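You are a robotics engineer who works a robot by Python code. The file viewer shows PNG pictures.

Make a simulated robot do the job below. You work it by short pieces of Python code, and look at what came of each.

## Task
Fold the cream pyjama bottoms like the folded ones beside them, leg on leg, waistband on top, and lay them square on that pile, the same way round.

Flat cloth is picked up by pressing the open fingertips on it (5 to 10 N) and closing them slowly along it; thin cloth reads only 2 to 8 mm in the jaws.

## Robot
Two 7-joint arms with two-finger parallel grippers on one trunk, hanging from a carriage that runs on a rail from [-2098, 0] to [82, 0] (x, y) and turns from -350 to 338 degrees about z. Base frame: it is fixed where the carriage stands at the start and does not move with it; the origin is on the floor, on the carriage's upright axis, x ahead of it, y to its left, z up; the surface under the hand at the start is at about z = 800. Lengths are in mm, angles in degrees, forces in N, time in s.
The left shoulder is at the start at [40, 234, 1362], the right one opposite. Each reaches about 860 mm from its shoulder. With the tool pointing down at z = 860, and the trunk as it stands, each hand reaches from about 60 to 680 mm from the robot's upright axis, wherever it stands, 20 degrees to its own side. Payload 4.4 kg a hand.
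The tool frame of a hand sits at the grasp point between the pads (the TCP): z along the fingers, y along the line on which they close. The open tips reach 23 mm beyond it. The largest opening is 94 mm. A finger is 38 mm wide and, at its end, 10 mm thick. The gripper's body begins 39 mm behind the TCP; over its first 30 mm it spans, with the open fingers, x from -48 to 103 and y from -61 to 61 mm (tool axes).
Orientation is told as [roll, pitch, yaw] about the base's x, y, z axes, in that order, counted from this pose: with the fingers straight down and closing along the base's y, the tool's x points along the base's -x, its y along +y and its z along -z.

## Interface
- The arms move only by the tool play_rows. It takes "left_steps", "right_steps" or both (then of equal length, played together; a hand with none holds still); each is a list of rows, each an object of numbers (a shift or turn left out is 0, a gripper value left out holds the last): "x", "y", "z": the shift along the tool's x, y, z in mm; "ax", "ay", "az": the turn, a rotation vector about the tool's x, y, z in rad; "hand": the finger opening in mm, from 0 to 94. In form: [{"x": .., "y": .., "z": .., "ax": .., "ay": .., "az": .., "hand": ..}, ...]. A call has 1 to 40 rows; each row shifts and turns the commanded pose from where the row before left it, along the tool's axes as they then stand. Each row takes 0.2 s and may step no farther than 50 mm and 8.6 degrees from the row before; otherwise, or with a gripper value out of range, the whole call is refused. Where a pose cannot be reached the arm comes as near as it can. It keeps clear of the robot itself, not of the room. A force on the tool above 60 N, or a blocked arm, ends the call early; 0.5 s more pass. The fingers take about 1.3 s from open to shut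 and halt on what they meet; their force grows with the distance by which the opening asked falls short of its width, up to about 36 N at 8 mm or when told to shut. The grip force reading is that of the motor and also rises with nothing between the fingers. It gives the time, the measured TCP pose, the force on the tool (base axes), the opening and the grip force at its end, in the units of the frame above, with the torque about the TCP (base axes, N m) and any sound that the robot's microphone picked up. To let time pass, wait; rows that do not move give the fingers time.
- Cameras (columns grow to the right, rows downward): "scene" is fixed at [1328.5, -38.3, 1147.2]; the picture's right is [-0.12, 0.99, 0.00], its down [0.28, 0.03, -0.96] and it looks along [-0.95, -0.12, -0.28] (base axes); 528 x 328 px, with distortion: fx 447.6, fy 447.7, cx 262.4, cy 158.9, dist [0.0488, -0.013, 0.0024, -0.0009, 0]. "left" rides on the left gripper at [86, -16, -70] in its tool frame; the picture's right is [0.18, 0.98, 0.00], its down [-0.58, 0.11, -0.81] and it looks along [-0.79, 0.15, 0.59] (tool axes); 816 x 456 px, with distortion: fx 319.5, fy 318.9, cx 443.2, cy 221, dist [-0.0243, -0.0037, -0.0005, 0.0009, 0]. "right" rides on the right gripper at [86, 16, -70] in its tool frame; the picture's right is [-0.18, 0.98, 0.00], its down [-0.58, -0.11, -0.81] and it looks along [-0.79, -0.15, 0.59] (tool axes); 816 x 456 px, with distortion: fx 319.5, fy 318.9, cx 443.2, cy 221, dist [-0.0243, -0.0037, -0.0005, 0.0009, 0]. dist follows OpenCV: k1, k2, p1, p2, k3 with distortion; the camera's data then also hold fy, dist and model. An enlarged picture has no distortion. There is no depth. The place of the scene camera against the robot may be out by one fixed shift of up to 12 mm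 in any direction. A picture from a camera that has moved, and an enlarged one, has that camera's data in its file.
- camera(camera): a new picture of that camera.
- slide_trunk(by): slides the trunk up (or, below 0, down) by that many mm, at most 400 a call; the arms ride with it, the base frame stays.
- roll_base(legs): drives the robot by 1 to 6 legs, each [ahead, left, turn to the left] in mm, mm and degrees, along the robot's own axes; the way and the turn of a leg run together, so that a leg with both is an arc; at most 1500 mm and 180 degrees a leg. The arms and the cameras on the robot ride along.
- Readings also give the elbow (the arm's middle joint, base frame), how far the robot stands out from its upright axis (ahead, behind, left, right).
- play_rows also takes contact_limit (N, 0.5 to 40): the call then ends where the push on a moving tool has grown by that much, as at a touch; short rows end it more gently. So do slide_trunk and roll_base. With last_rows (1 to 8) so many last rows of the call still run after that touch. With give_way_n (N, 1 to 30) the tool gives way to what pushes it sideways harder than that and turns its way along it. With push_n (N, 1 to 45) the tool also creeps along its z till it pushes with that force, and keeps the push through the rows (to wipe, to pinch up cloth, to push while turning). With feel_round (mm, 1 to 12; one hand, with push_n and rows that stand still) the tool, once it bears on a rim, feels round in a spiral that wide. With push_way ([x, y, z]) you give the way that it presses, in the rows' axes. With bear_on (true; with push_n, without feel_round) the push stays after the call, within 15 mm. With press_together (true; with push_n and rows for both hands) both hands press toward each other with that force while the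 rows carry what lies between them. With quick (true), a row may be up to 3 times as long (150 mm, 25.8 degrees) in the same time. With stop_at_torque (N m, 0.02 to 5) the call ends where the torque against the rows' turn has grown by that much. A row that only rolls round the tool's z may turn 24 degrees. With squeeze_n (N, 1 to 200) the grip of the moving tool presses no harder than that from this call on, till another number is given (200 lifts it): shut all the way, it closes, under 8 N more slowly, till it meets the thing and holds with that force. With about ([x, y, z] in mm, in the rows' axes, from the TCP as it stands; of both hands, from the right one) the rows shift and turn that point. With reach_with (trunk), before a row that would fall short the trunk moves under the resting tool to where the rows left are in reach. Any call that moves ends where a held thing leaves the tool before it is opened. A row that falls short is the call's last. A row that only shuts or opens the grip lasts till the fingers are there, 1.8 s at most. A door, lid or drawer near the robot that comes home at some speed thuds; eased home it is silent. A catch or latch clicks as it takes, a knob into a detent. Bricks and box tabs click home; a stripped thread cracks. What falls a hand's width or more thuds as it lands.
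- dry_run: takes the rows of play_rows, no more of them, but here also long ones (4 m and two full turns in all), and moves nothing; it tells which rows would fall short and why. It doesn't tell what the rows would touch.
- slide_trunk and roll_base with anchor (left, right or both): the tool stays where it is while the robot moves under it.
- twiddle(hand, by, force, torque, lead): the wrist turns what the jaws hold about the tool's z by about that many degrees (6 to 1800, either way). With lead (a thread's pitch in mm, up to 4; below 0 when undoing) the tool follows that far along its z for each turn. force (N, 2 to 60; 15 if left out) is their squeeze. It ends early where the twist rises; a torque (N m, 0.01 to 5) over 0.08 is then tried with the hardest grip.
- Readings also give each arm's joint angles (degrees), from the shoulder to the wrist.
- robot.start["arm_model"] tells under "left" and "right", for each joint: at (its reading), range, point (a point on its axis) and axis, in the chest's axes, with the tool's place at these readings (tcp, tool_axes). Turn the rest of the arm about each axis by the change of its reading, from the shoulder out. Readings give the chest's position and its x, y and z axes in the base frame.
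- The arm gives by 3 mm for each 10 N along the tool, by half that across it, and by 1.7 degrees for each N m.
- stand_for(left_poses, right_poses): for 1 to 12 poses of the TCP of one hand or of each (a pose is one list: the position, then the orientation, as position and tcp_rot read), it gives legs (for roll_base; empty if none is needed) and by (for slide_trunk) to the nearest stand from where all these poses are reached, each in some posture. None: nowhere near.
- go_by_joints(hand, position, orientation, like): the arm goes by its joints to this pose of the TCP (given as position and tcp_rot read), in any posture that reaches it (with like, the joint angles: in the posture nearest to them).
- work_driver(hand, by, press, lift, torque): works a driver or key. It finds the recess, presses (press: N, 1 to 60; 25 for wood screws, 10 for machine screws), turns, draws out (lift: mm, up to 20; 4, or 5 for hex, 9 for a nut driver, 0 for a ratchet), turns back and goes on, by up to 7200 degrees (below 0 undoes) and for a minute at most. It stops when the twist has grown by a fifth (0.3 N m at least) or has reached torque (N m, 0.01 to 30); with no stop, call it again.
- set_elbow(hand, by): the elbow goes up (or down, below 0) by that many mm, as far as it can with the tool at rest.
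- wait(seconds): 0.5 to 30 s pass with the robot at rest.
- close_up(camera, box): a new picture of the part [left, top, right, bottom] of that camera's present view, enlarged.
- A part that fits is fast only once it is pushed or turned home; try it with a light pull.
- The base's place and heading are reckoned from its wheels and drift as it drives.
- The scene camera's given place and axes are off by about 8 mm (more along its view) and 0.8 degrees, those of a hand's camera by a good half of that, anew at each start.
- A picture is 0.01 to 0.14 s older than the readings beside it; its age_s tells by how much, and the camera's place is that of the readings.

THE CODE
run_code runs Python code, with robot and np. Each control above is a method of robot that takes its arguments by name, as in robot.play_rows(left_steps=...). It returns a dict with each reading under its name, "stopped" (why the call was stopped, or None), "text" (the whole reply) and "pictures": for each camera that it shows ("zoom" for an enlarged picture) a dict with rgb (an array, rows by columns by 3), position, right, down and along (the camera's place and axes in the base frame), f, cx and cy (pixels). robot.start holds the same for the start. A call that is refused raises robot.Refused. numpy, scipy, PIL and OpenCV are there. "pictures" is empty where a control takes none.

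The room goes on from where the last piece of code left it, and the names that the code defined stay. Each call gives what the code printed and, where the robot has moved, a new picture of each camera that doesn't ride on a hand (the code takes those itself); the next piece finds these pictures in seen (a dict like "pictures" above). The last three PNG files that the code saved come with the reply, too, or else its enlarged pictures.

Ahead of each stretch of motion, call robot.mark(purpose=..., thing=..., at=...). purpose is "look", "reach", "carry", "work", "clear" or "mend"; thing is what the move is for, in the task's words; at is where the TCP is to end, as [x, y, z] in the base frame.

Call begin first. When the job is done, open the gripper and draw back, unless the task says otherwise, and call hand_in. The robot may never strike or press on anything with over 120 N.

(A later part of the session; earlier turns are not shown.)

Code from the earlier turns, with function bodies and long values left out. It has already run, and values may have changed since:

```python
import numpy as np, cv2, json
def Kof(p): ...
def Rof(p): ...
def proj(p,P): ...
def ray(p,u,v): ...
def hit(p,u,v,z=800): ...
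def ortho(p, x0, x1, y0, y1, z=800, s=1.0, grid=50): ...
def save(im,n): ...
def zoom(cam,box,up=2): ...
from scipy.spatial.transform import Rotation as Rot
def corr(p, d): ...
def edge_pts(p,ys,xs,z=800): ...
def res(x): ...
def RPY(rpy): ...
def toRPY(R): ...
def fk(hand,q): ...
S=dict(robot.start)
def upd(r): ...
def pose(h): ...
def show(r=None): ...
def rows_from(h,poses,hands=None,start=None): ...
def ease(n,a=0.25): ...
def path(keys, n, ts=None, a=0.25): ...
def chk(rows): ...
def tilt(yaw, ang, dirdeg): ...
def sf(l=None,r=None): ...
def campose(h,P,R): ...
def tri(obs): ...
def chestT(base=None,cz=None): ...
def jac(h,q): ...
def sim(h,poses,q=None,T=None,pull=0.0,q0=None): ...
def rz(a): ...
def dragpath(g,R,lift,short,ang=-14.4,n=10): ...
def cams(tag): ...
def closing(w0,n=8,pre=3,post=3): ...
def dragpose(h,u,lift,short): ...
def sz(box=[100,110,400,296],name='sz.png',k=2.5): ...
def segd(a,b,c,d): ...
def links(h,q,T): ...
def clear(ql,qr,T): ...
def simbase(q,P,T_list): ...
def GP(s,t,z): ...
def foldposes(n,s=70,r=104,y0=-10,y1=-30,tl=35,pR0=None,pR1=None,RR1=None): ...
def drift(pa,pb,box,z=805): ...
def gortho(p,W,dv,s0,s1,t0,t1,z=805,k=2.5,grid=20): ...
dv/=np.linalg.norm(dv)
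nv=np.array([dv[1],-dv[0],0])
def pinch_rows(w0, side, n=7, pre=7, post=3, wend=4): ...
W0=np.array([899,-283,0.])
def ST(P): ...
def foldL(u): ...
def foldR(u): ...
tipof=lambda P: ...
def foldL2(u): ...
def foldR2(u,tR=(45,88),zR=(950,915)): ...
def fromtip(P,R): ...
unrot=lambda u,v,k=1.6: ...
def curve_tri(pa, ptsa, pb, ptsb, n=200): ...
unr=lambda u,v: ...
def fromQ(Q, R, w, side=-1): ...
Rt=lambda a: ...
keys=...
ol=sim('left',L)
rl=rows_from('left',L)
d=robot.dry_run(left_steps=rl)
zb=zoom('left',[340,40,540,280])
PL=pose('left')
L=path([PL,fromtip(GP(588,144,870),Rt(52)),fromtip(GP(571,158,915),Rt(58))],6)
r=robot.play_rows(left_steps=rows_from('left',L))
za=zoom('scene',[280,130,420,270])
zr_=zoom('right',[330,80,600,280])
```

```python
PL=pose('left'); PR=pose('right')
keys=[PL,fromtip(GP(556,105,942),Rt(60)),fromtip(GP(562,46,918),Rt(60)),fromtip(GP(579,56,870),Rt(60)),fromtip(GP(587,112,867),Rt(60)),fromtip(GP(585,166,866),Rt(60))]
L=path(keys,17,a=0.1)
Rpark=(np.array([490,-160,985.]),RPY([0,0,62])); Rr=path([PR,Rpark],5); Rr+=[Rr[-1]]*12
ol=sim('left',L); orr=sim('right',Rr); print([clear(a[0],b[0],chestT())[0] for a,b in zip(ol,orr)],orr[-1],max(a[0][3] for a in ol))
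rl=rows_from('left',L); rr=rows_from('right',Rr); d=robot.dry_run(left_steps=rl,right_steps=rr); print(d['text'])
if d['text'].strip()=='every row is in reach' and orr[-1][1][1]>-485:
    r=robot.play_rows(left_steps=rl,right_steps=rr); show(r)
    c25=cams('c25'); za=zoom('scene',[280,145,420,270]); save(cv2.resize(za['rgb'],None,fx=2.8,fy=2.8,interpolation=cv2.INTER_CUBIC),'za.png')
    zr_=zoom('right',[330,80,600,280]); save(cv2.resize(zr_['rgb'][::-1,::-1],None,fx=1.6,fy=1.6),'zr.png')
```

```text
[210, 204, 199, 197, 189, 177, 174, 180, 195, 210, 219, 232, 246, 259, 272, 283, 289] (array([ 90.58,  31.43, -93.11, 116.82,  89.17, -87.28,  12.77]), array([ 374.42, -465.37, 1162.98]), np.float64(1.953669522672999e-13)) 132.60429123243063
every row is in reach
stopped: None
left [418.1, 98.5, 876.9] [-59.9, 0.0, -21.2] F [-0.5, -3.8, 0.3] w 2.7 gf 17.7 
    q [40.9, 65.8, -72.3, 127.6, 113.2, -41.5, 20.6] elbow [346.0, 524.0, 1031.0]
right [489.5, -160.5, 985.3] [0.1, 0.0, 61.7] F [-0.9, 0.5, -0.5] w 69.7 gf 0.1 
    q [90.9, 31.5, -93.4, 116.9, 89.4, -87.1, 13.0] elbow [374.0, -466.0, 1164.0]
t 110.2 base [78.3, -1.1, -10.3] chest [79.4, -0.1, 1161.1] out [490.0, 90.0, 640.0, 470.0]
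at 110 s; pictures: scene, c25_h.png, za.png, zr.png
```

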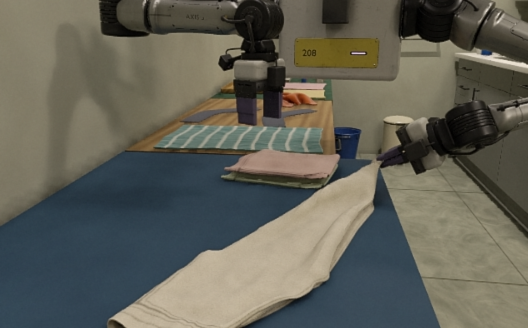

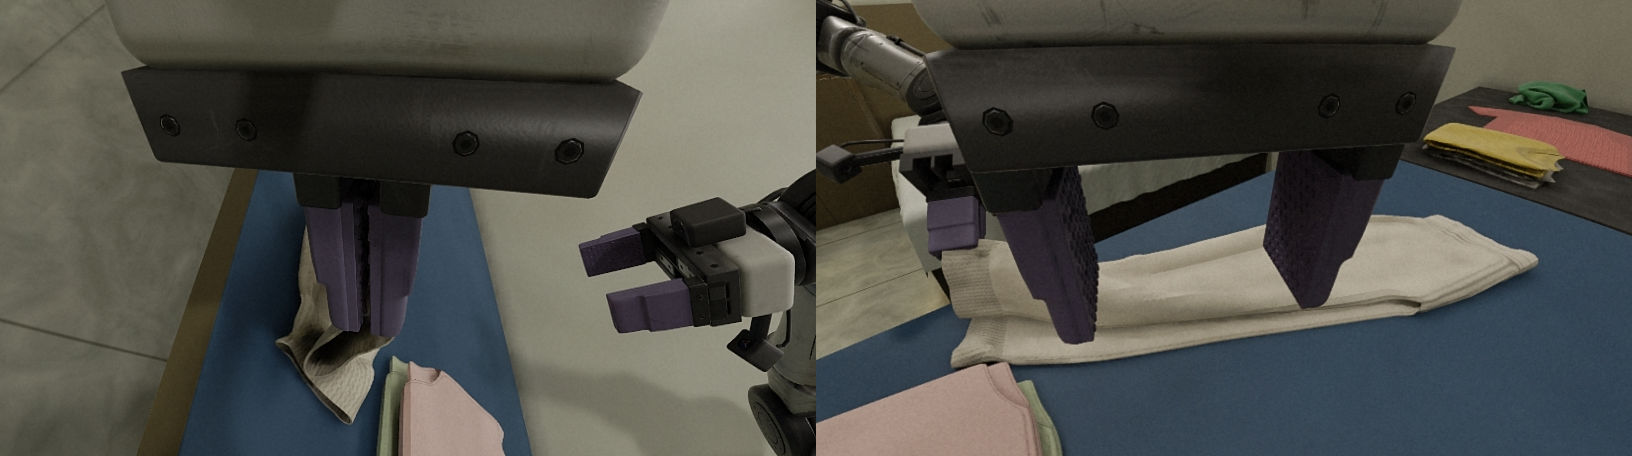

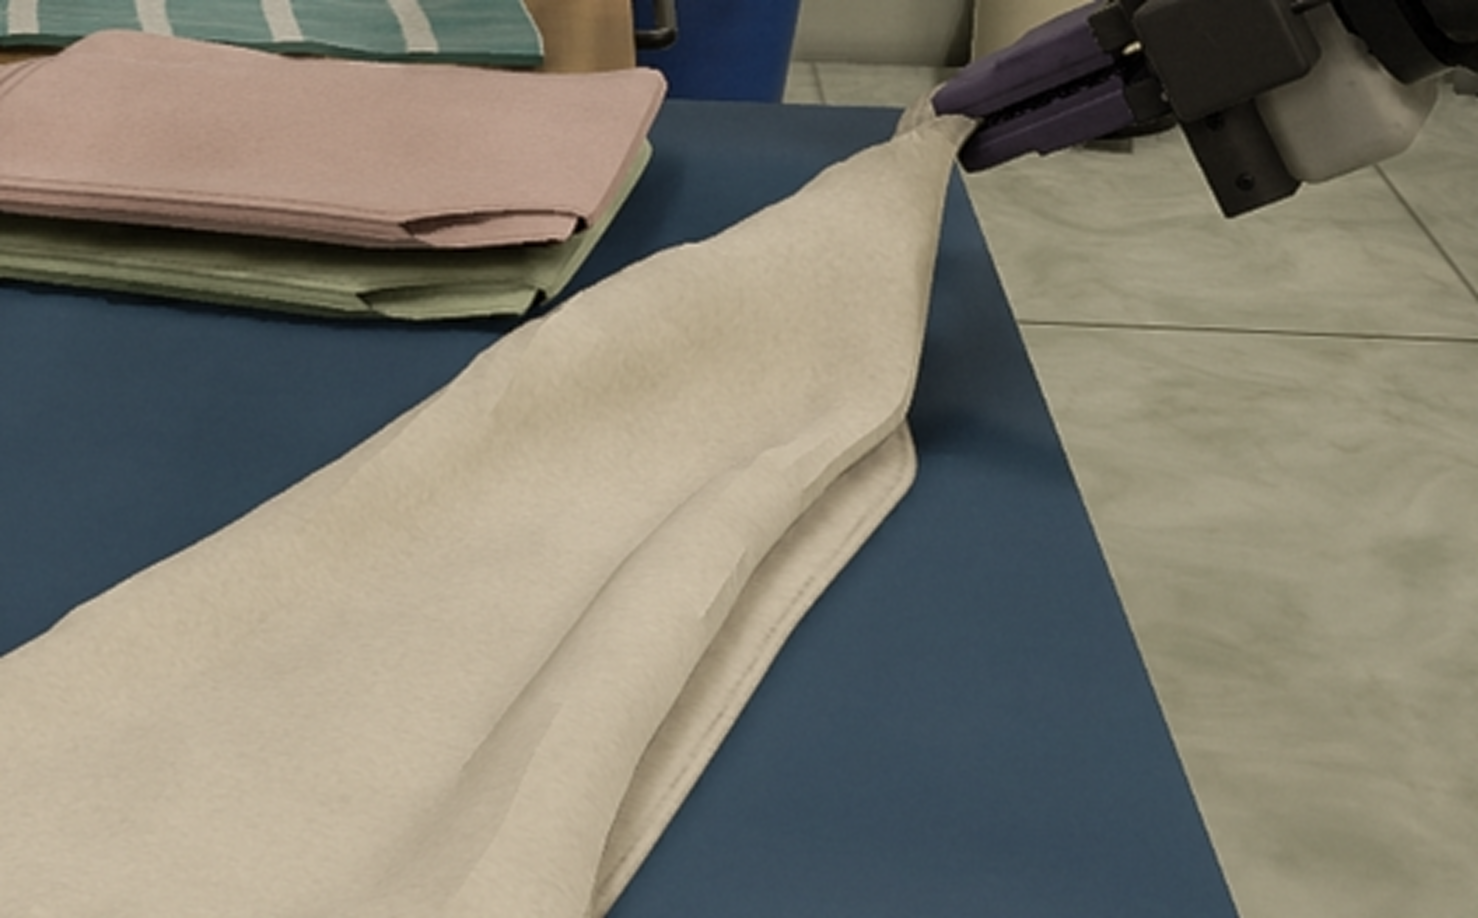

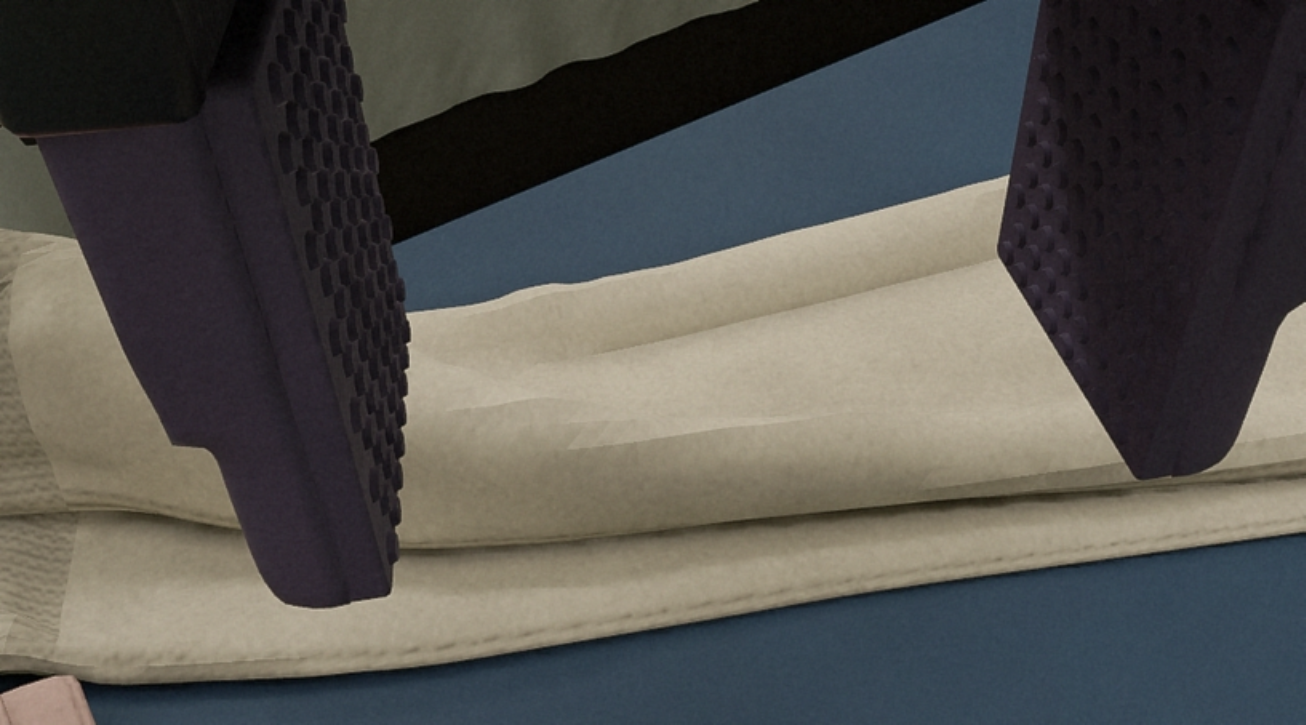

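```python
PL=pose('left')
L=path([PL,fromtip(GP(592,158,844),Rt(55)),fromtip(GP(600,143,826),Rt(48))],6)
robot.mark(purpose='work',thing='cream pyjama bottoms, cuff on cuff',at=L[-1][0].tolist())
r=robot.play_rows(left_steps=rows_from('left',L)); show(r)
c25=cams('c25'); za=zoom('scene',[280,155,420,280]); save(cv2.resize(za['rgb'],None,fx=2.8,fy=2.8,interpolation=cv2.INTER_CUBIC),'za.png')
zr_=zoom('right',[330,80,600,280]); save(cv2.resize(zr_['rgb'][::-1,::-1],None,fx=1.6,fy=1.6),'zr.png')
```

```text
stopped: None
left [395.6, 79.3, 841.5] [-48.1, -0.2, -21.1] F [1.1, 0.4, 0.7] w 2.7 gf 17.2 
    q [45.4, 61.3, -81.3, 131.1, 86.8, -41.7, 43.2] elbow [368.0, 504.0, 1019.0]
right [489.6, -160.4, 985.3] [0.1, 0.1, 61.7] F [-1.0, 0.2, -0.2] w 69.7 gf 0.0 
    q [90.9, 31.5, -93.4, 116.9, 89.4, -87.1, 13.0] elbow [374.0, -466.0, 1164.0]
t 111.7 base [78.3, -1.1, -10.3] chest [79.4, -0.1, 1161.1] out [490.0, 90.0, 620.0, 470.0]
at 112 s; pictures: scene, c25_h.png, za.png, zr.png
```

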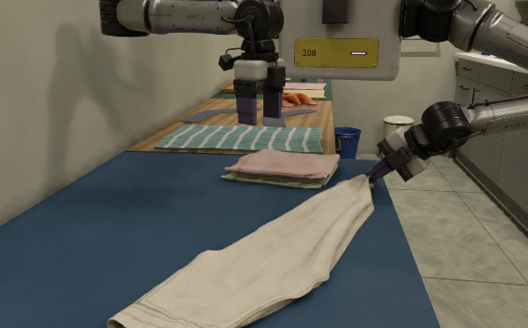

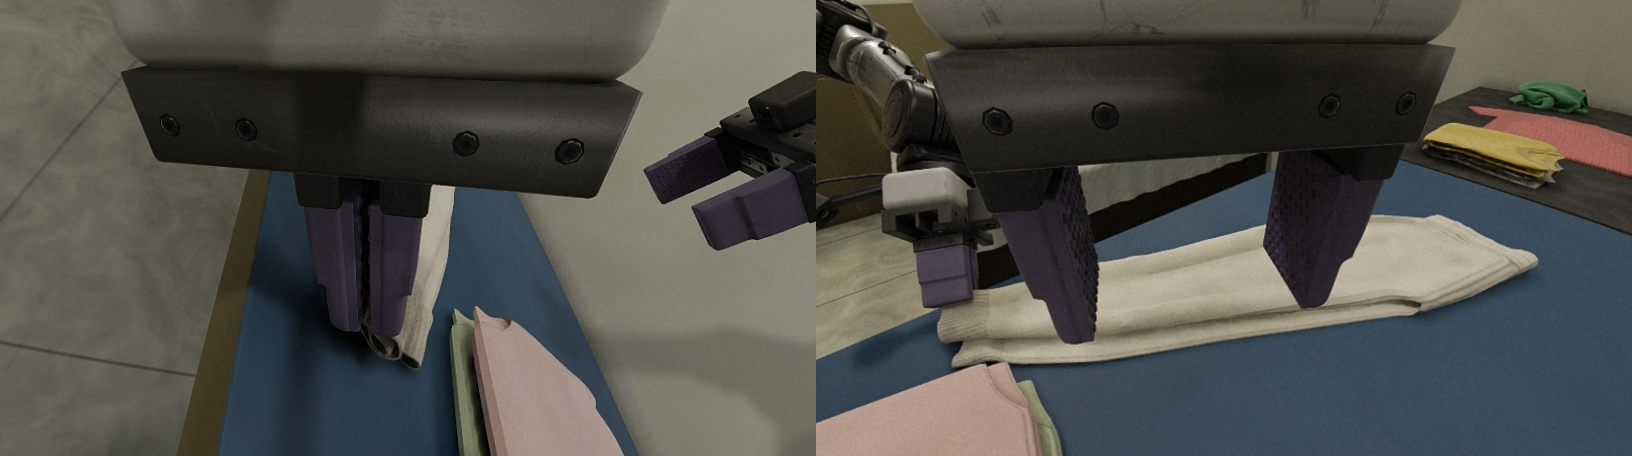

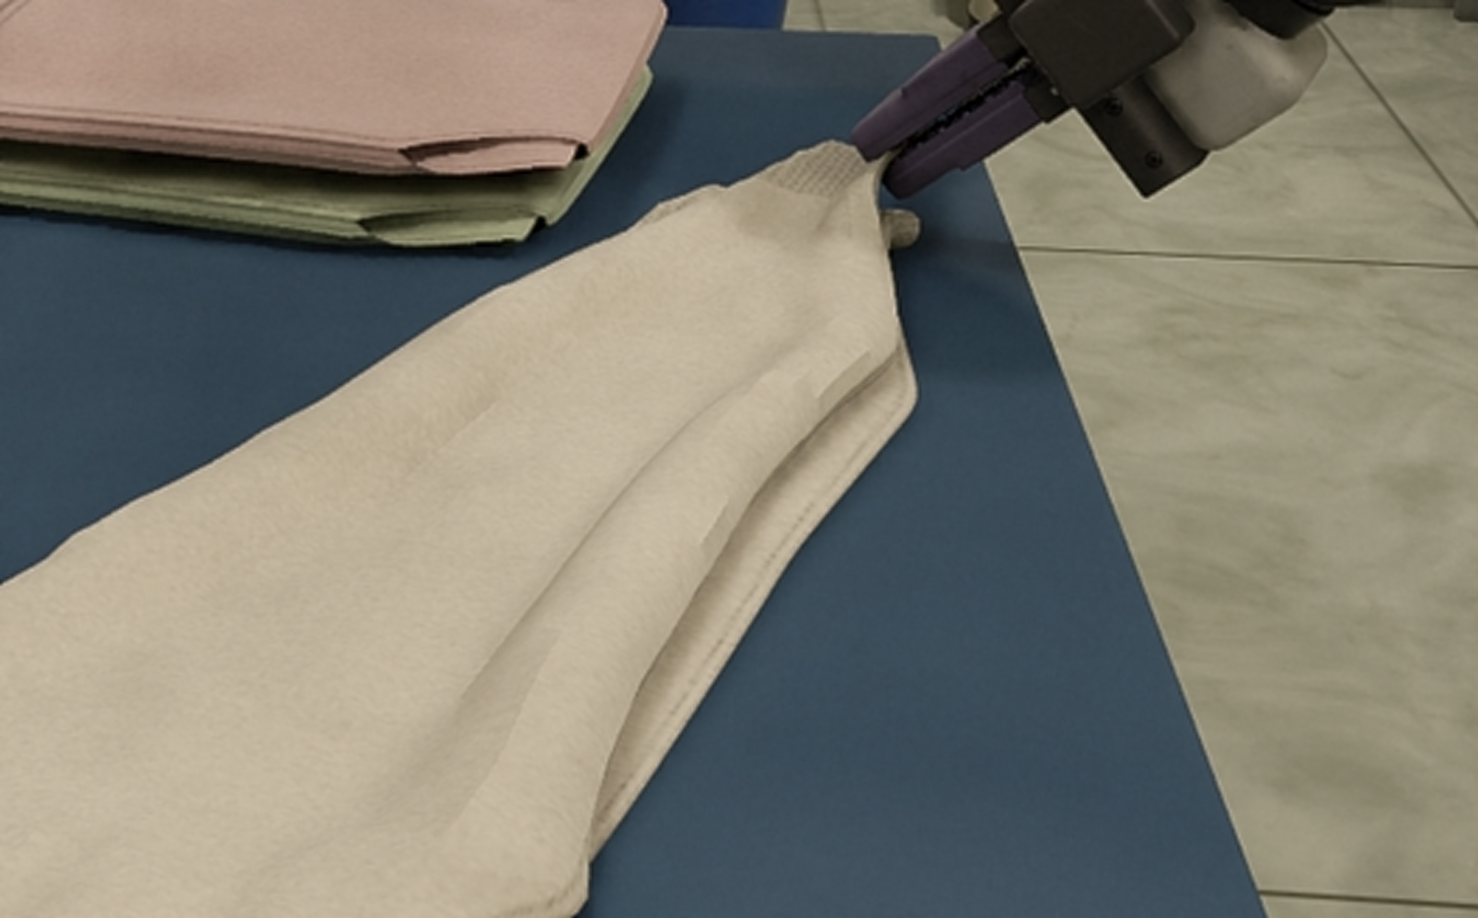

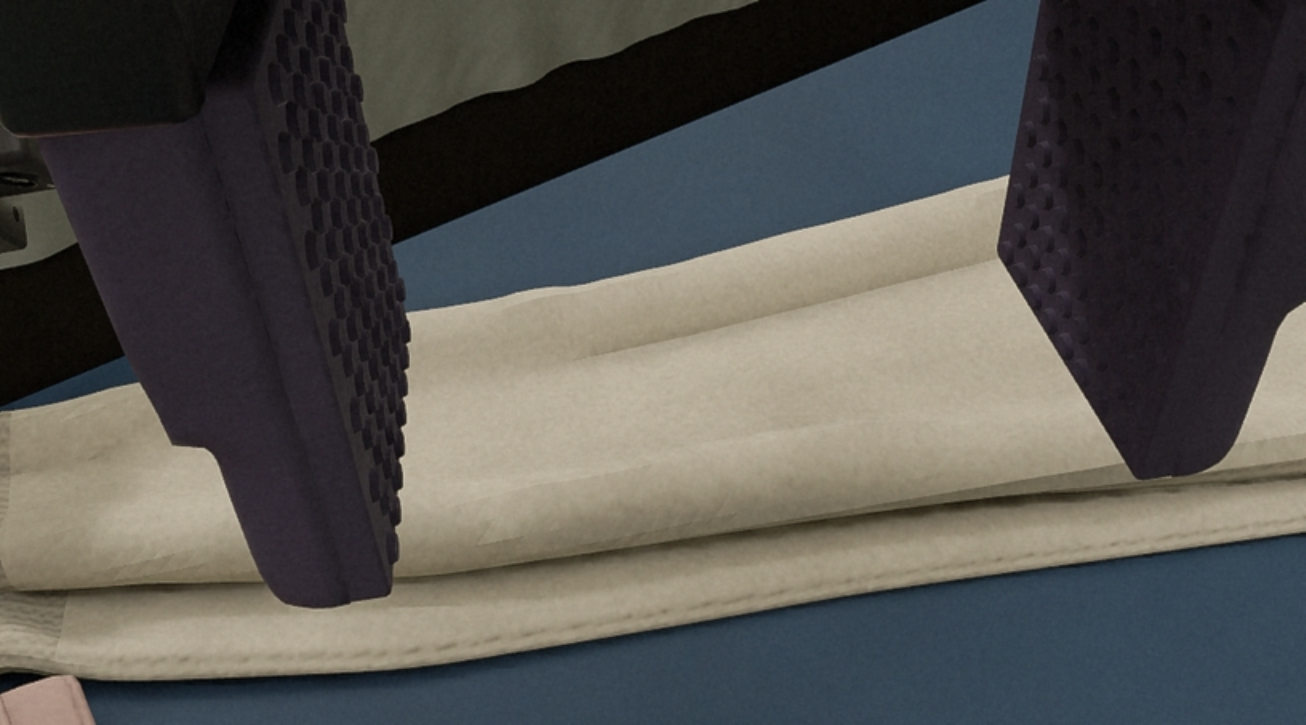

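```python
def peel(h,c=30,t=143,s_end=600):
    l=np.sqrt(h*h+2*h*c); x=c*np.arcsinh(l/c); ang=np.degrees(np.arctan(l/c))
    k=np.clip((h-18)/110,0,1); tl=48+32*k; roll=min(ang,72)*np.clip((h-18)/170,0,1)
    R=Rot.from_rotvec(nv*np.radians(roll)).as_matrix()@Rt(tl)
    return fromtip(GP(s_end-l+x+7*np.exp(-(h-18)/80),t,808+h),R)
print(peel(300)[1][:,0],peel(300)[1][:,2])
PL=pose('left'); hs_=18+ease(15)*282
L=[peel(h) for h in hs_]; ol=sim('left',L)
for i in range(0,15,2): print(ST(tipof(L[i])).round(),tipof(L[i])[2].round(),ol[i][0].round(),ol[i][1].round(),round(ol[i][2],1),clear(ol[i][0],S['right_joint angles'],chestT()))
rl=rows_from('left',L); print(chk(rl)); d=robot.dry_run(left_steps=rl); print(d['text'])
```

```text
[-0.29  0.11  0.95] [-0.5  -0.86 -0.05]
[597. 143.] 833.0 [ 46.  61. -81. 130.  92. -42.  41.] [ 369.  503. 1020.] 0.0 (291, 427)
[575. 143.] 864.0 [ 47.  59. -76. 123. 116. -48.  35.] [ 379.  494. 1018.] 0.0 (266, 428)
[539. 143.] 910.0 [ 46.  56. -71. 115. 139. -54.  39.] [ 389.  480. 1008.] 0.0 (235, 435)
[500. 143.] 956.0 [ 50.  54. -70. 111. 151. -55.  54.] [ 405.  468. 1012.] 0.0 (211, 441)
[460. 143.] 1001.0 [ 58.  51. -72. 105. 157. -58.  72.] [ 435.  447. 1032.] 0.0 (199, 441)
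[419. 143.] 1047.0 [ 64.  47. -71.  99. 158. -61.  77.] [ 459.  424. 1050.] 0.0 (197, 441)
[382. 143.] 1089.0 [ 70.  43. -70.  92. 159. -65.  81.] [ 481.  399. 1069.] 0.0 (202, 441)
[364. 143.] 1108.0 [ 72.  40. -70.  88. 160. -66.  82.] [ 491.  386. 1079.] 0.0 (207, 441)
(np.float64(30.8), np.float64(12.2))
every row is in reach
at 112 s; pictures: scene
```

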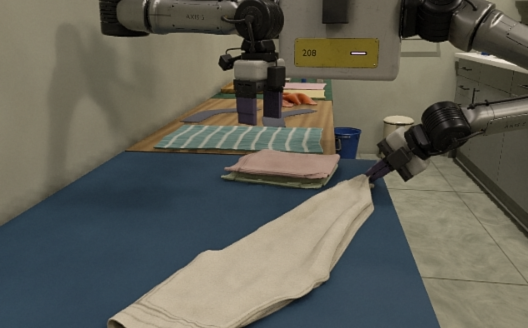

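```python
def retime(f,a,b,vm=36,wm=7.0,e=0.15,nmin=3):
    t=np.linspace(a,b,200); P=[f(x) for x in t]
    d=[max(np.linalg.norm(P[i+1][0]-P[i][0])/vm,np.degrees(Rot.from_matrix(P[i][1].T@P[i+1][1]).magnitude())/wm) for i in range(199)]
    c=np.r_[0,np.cumsum(d)]; n=max(nmin,int(np.ceil(c[-1]/(1-e*0.8))))
    return [f(x) for x in np.interp(ease(n,e)*c[-1],c,t)]
def peel(h,c=30,t=143,s_end=600):
    l=np.sqrt(h*h+2*h*c); x=c*np.arcsinh(l/c); ang=np.degrees(np.arctan(l/c))
    k=np.clip((h-18)/130,0,1); tl=48+26*k; roll=min(ang,70)*np.clip((h-18)/170,0,1)
    R=Rot.from_rotvec(nv*np.radians(roll)).as_matrix()@Rt(tl)
    return fromtip(GP(s_end-l+x+7*np.exp(-(h-18)/80),t,808+h),R)
L=retime(peel,18,300); rl=rows_from('left',L); print(len(L),chk(rl)); d=robot.dry_run(left_steps=rl); print(d['text'])
if d['text'].strip()=='every row is in reach':
    robot.mark(purpose='mend',thing='curled edges of the upper leg',at=L[-1][0].tolist())
    r=robot.play_rows(left_steps=rl); show(r)
    c26=cams('c26'); za=zoom('scene',[200,30,460,310]); save(cv2.resize(za['rgb'],None,fx=2.8,fy=2.8,interpolation=cv2.INTER_CUBIC),'za.png')
```

```text
18 (np.float64(33.8), np.float64(6.6))
every row is in reach
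stopped: None
left [623.3, -1.6, 1109.0] [-73.6, 70.2, -20.6] F [0.2, -2.4, -0.4] w 2.7 gf 17.7 
    q [63.7, 33.1, -52.0, 83.4, 144.8, -79.3, 91.0] elbow [493.0, 348.0, 1034.0]
right [489.6, -160.3, 985.3] [0.1, 0.0, 61.7] F [-0.4, -0.2, -1.1] w 69.7 gf 0.1 
    q [90.8, 31.5, -93.5, 116.9, 89.3, -87.0, 13.1] elbow [374.0, -466.0, 1165.0]
t 115.8 base [78.3, -1.2, -10.3] chest [79.4, 0.0, 1162.1] out [670.0, 90.0, 500.0, 470.0]
at 117 s; pictures: scene, c26_h.png, za.png
```

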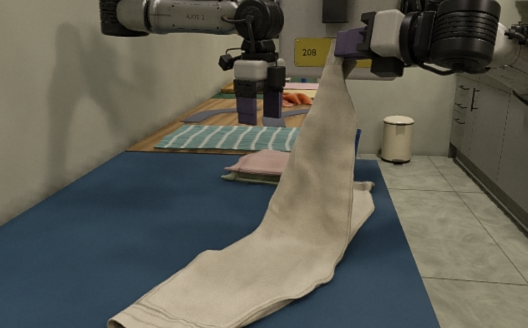

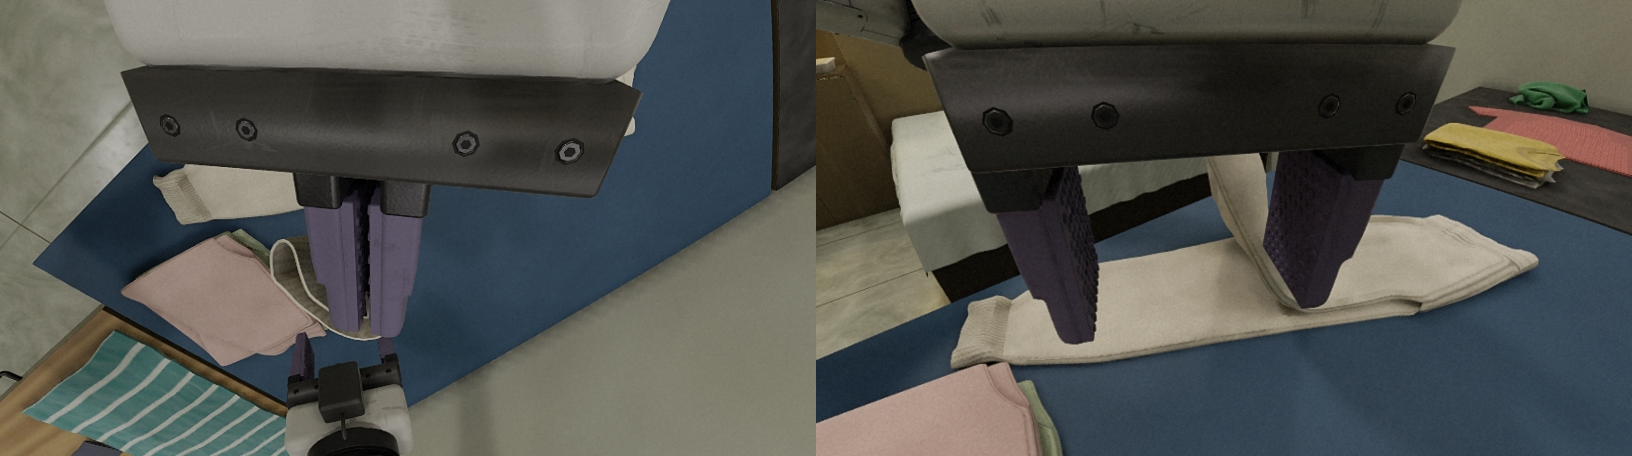

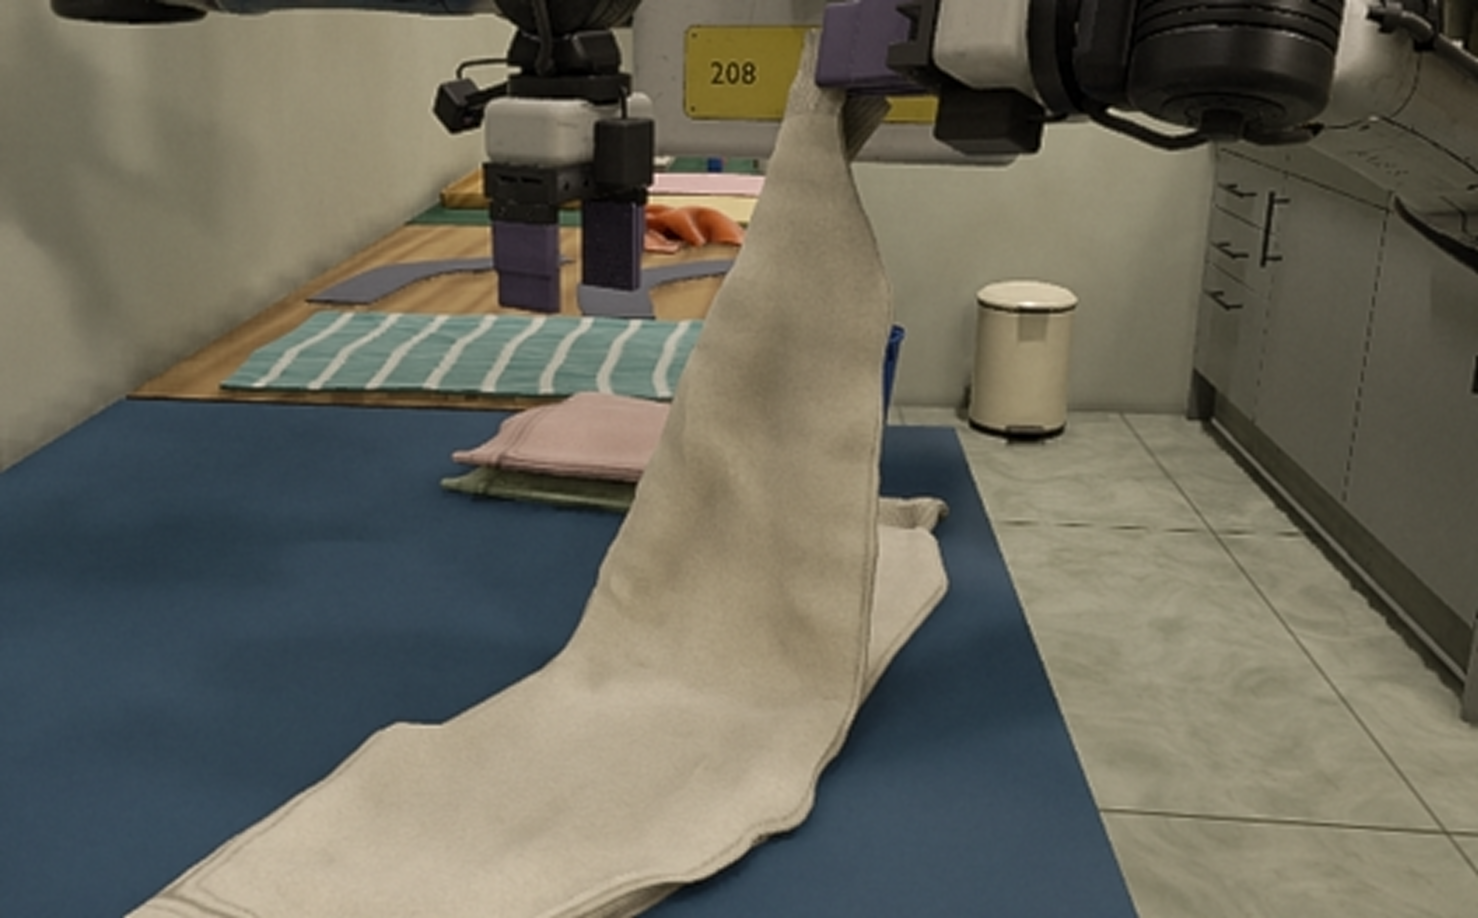

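```python
def lay(h,c=24,s_end=600):
    l=np.sqrt(h*h+2*h*c); x=c*np.arcsinh(l/c); ang=np.degrees(np.arctan(l/c))
    tl=np.interp(h,[18,45,90,200,300],[50,66,88,90,74]); roll=min(ang,70)*np.clip((h-18)/150,0,1)
    t=np.interp(h,[18,70,220,300],[143,128,132,143])
    R=Rot.from_rotvec(nv*np.radians(roll)).as_matrix()@Rt(tl)
    return fromtip(GP(s_end-l+x+7*np.exp(-(h-18)/80)+5*np.clip((h-150)/150,0,1),t,808+h),R)
L=retime(lay,298,95,vm=30); rl=rows_from('left',L); ol=sim('left',L); print(len(L),chk(rl),ol[-1],[clear(a[0],S['right_joint angles'],chestT())[0] for a in ol]); d=robot.dry_run(left_steps=rl); print(d['text'])
if d['text'].strip()=='every row is in reach':
    robot.mark(purpose='work',thing='cream pyjama bottoms, leg on leg',at=lay(18)[0].tolist())
    r=robot.play_rows(left_steps=rl); show(r)
    c26=cams('c26'); za=zoom('scene',[260,120,440,290]); save(cv2.resize(za['rgb'],None,fx=2.8,fy=2.8,interpolation=cv2.INTER_CUBIC),'za.png')
    zr_=zoom('right',[330,80,680,280]); save(cv2.resize(zr_['rgb'][::-1,::-1],None,fx=1.6,fy=1.6),'zr.png')
```

```text
13 (np.float64(28.0), np.float64(6.5)) (array([ 17.65,  47.62, -42.23, 115.07, 132.93, -55.2 ,  40.21]), array([311.83, 461.92, 913.77]), np.float64(0.05781875305974058)) [204, 198, 192, 188, 186, 188, 191, 196, 201, 209, 217, 226, 230]
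every row is in reach
stopped: None
left [446.9, 49.4, 904.1] [-88.5, 35.7, -20.9] F [2.8, -4.0, 1.4] w 2.7 gf 17.4 
    q [17.2, 47.3, -41.7, 115.3, 132.5, -55.0, 40.4] elbow [310.0, 461.0, 911.0]
right [489.6, -160.3, 985.2] [0.1, 0.0, 61.7] F [-1.0, -0.7, 0.0] w 69.7 gf 0.0 
    q [90.8, 31.5, -93.4, 116.9, 89.3, -87.0, 13.0] elbow [374.0, -466.0, 1165.0]
t 119.7 base [78.3, -1.2, -10.3] chest [79.4, 0.1, 1161.7] out [490.0, 90.0, 580.0, 470.0]
at 120 s; pictures: scene, c26_h.png, za.png, zr.png
```

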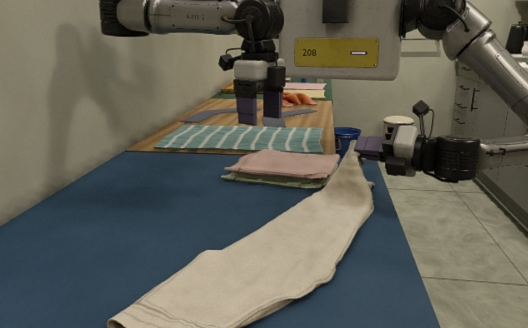

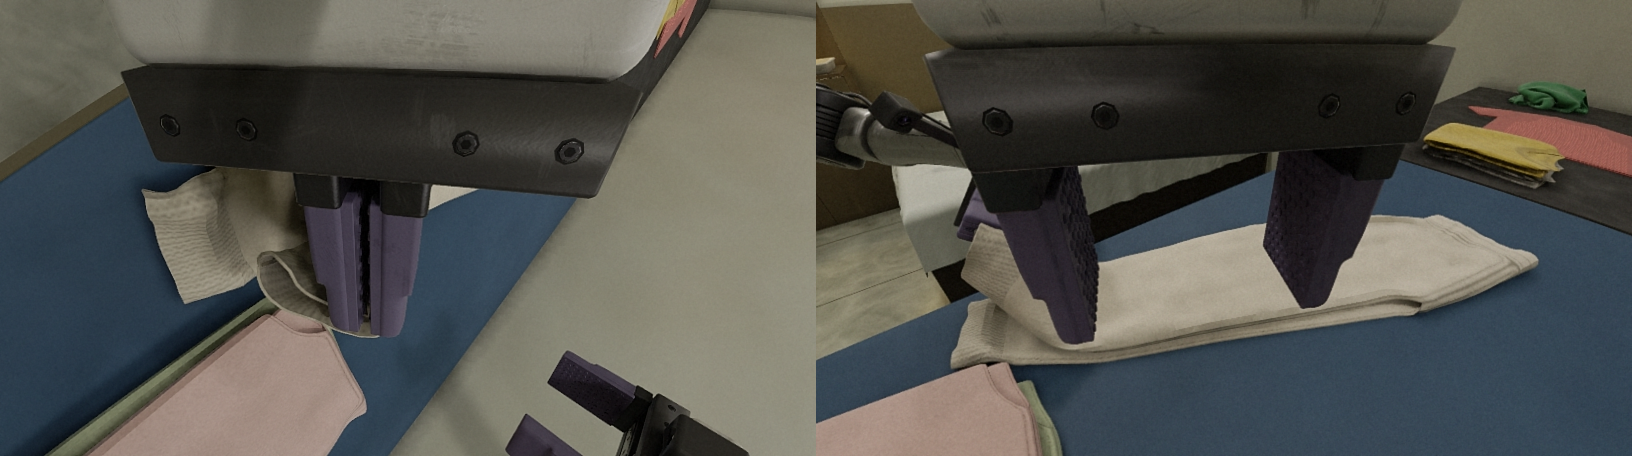

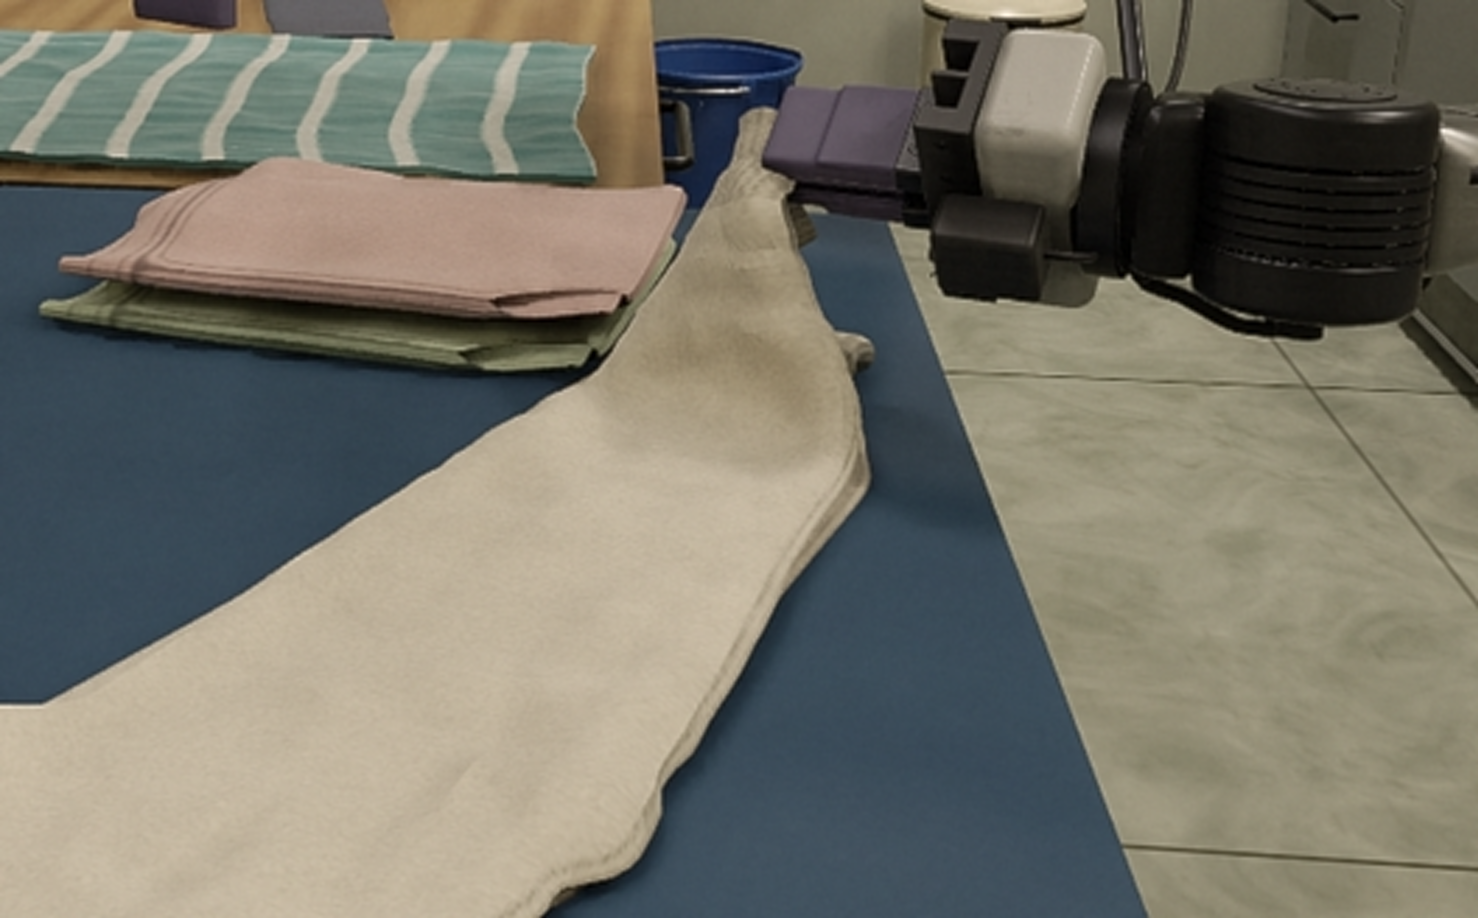

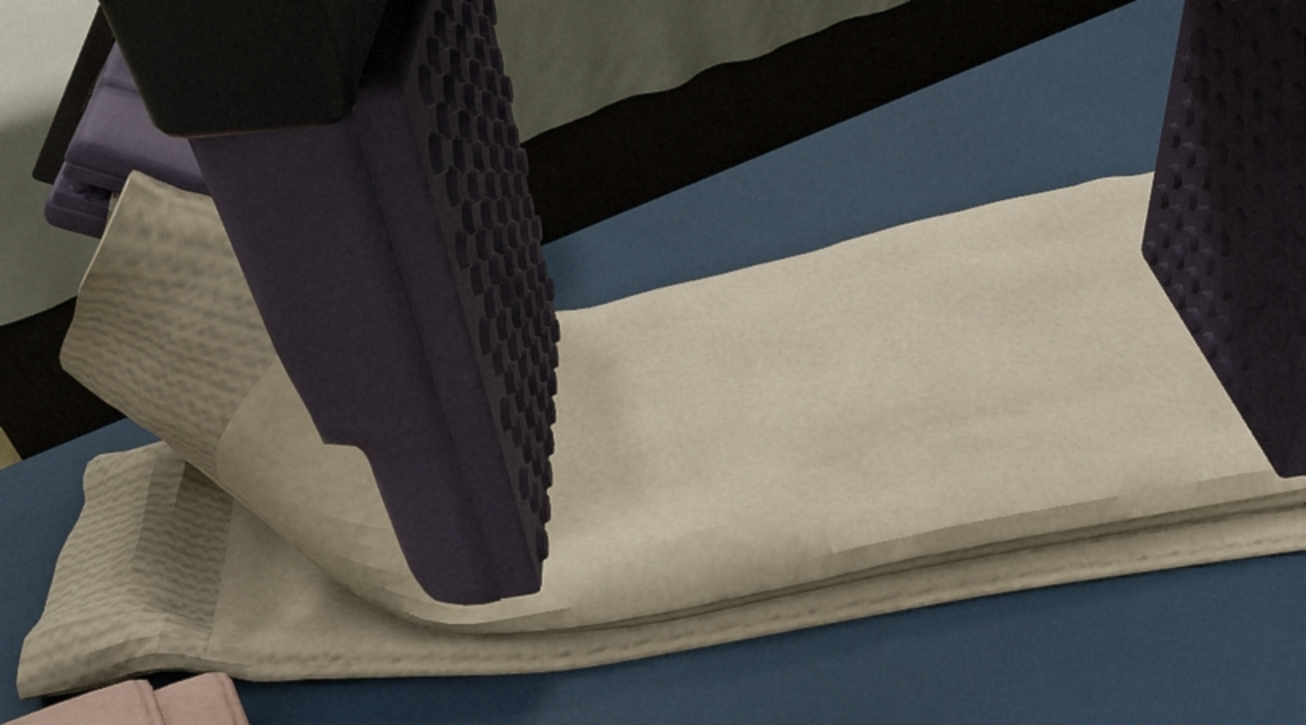

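```python
PL=pose('left'); print(ST(tipof(PL)))
Rrl=lambda roll,tl:Rot.from_rotvec(nv*np.radians(roll)).as_matrix()@Rt(tl)
L=path([PL,fromtip(GP(558,104,872),Rrl(20,77)),fromtip(GP(582,100,846),Rrl(8,62)),fromtip(GP(594,122,833),Rrl(2,53)),fromtip(GP(600,145,827),Rt(49))],12,a=0.12)
rl=rows_from('left',L); ol=sim('left',L); print(chk(rl),ol[-1],[clear(a[0],S['right_joint angles'],chestT())[0] for a in ol]); d=robot.dry_run(left_steps=rl); print(d['text'])
if d['text'].strip()=='every row is in reach':
    r=robot.play_rows(left_steps=rl); show(r)
    c26=cams('c26'); za=zoom('scene',[280,155,420,280]); save(cv2.resize(za['rgb'],None,fx=2.8,fy=2.8,interpolation=cv2.INTER_CUBIC),'za.png')
    zr_=zoom('right',[430,40,730,240]); save(cv2.resize(zr_['rgb'][::-1,::-1],None,fx=1.6,fy=1.6),'zr.png')
```

```text
[541.04 127.29]
(np.float64(18.1), np.float64(4.9)) (array([ 23.23,  57.33, -54.96, 130.77,  85.14, -54.34,  40.48]), array([320.46, 500.06, 963.27]), np.float64(0.00019032218275815514)) [228, 226, 227, 229, 233, 238, 244, 249, 256, 268, 284, 296]
every row is in reach
stopped: None
left [395.2, 82.2, 842.1] [-48.8, 0.1, -20.9] F [-0.3, -3.3, 1.0] w 2.7 gf 17.6 
    q [23.4, 57.5, -55.2, 130.9, 84.9, -54.3, 40.9] elbow [321.0, 500.0, 964.0]
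right [489.5, -160.2, 985.2] [0.1, 0.0, 61.7] F [-1.2, -1.5, -0.5] w 69.7 gf 0.0 
    q [90.8, 31.5, -93.4, 116.9, 89.3, -87.0, 13.0] elbow [374.0, -466.0, 1165.0]
t 122.6 base [78.3, -1.2, -10.3] chest [79.4, 0.1, 1161.8] out [490.0, 90.0, 610.0, 470.0]
at 123 s; pictures: scene, c26_h.png, za.png, zr.png
```

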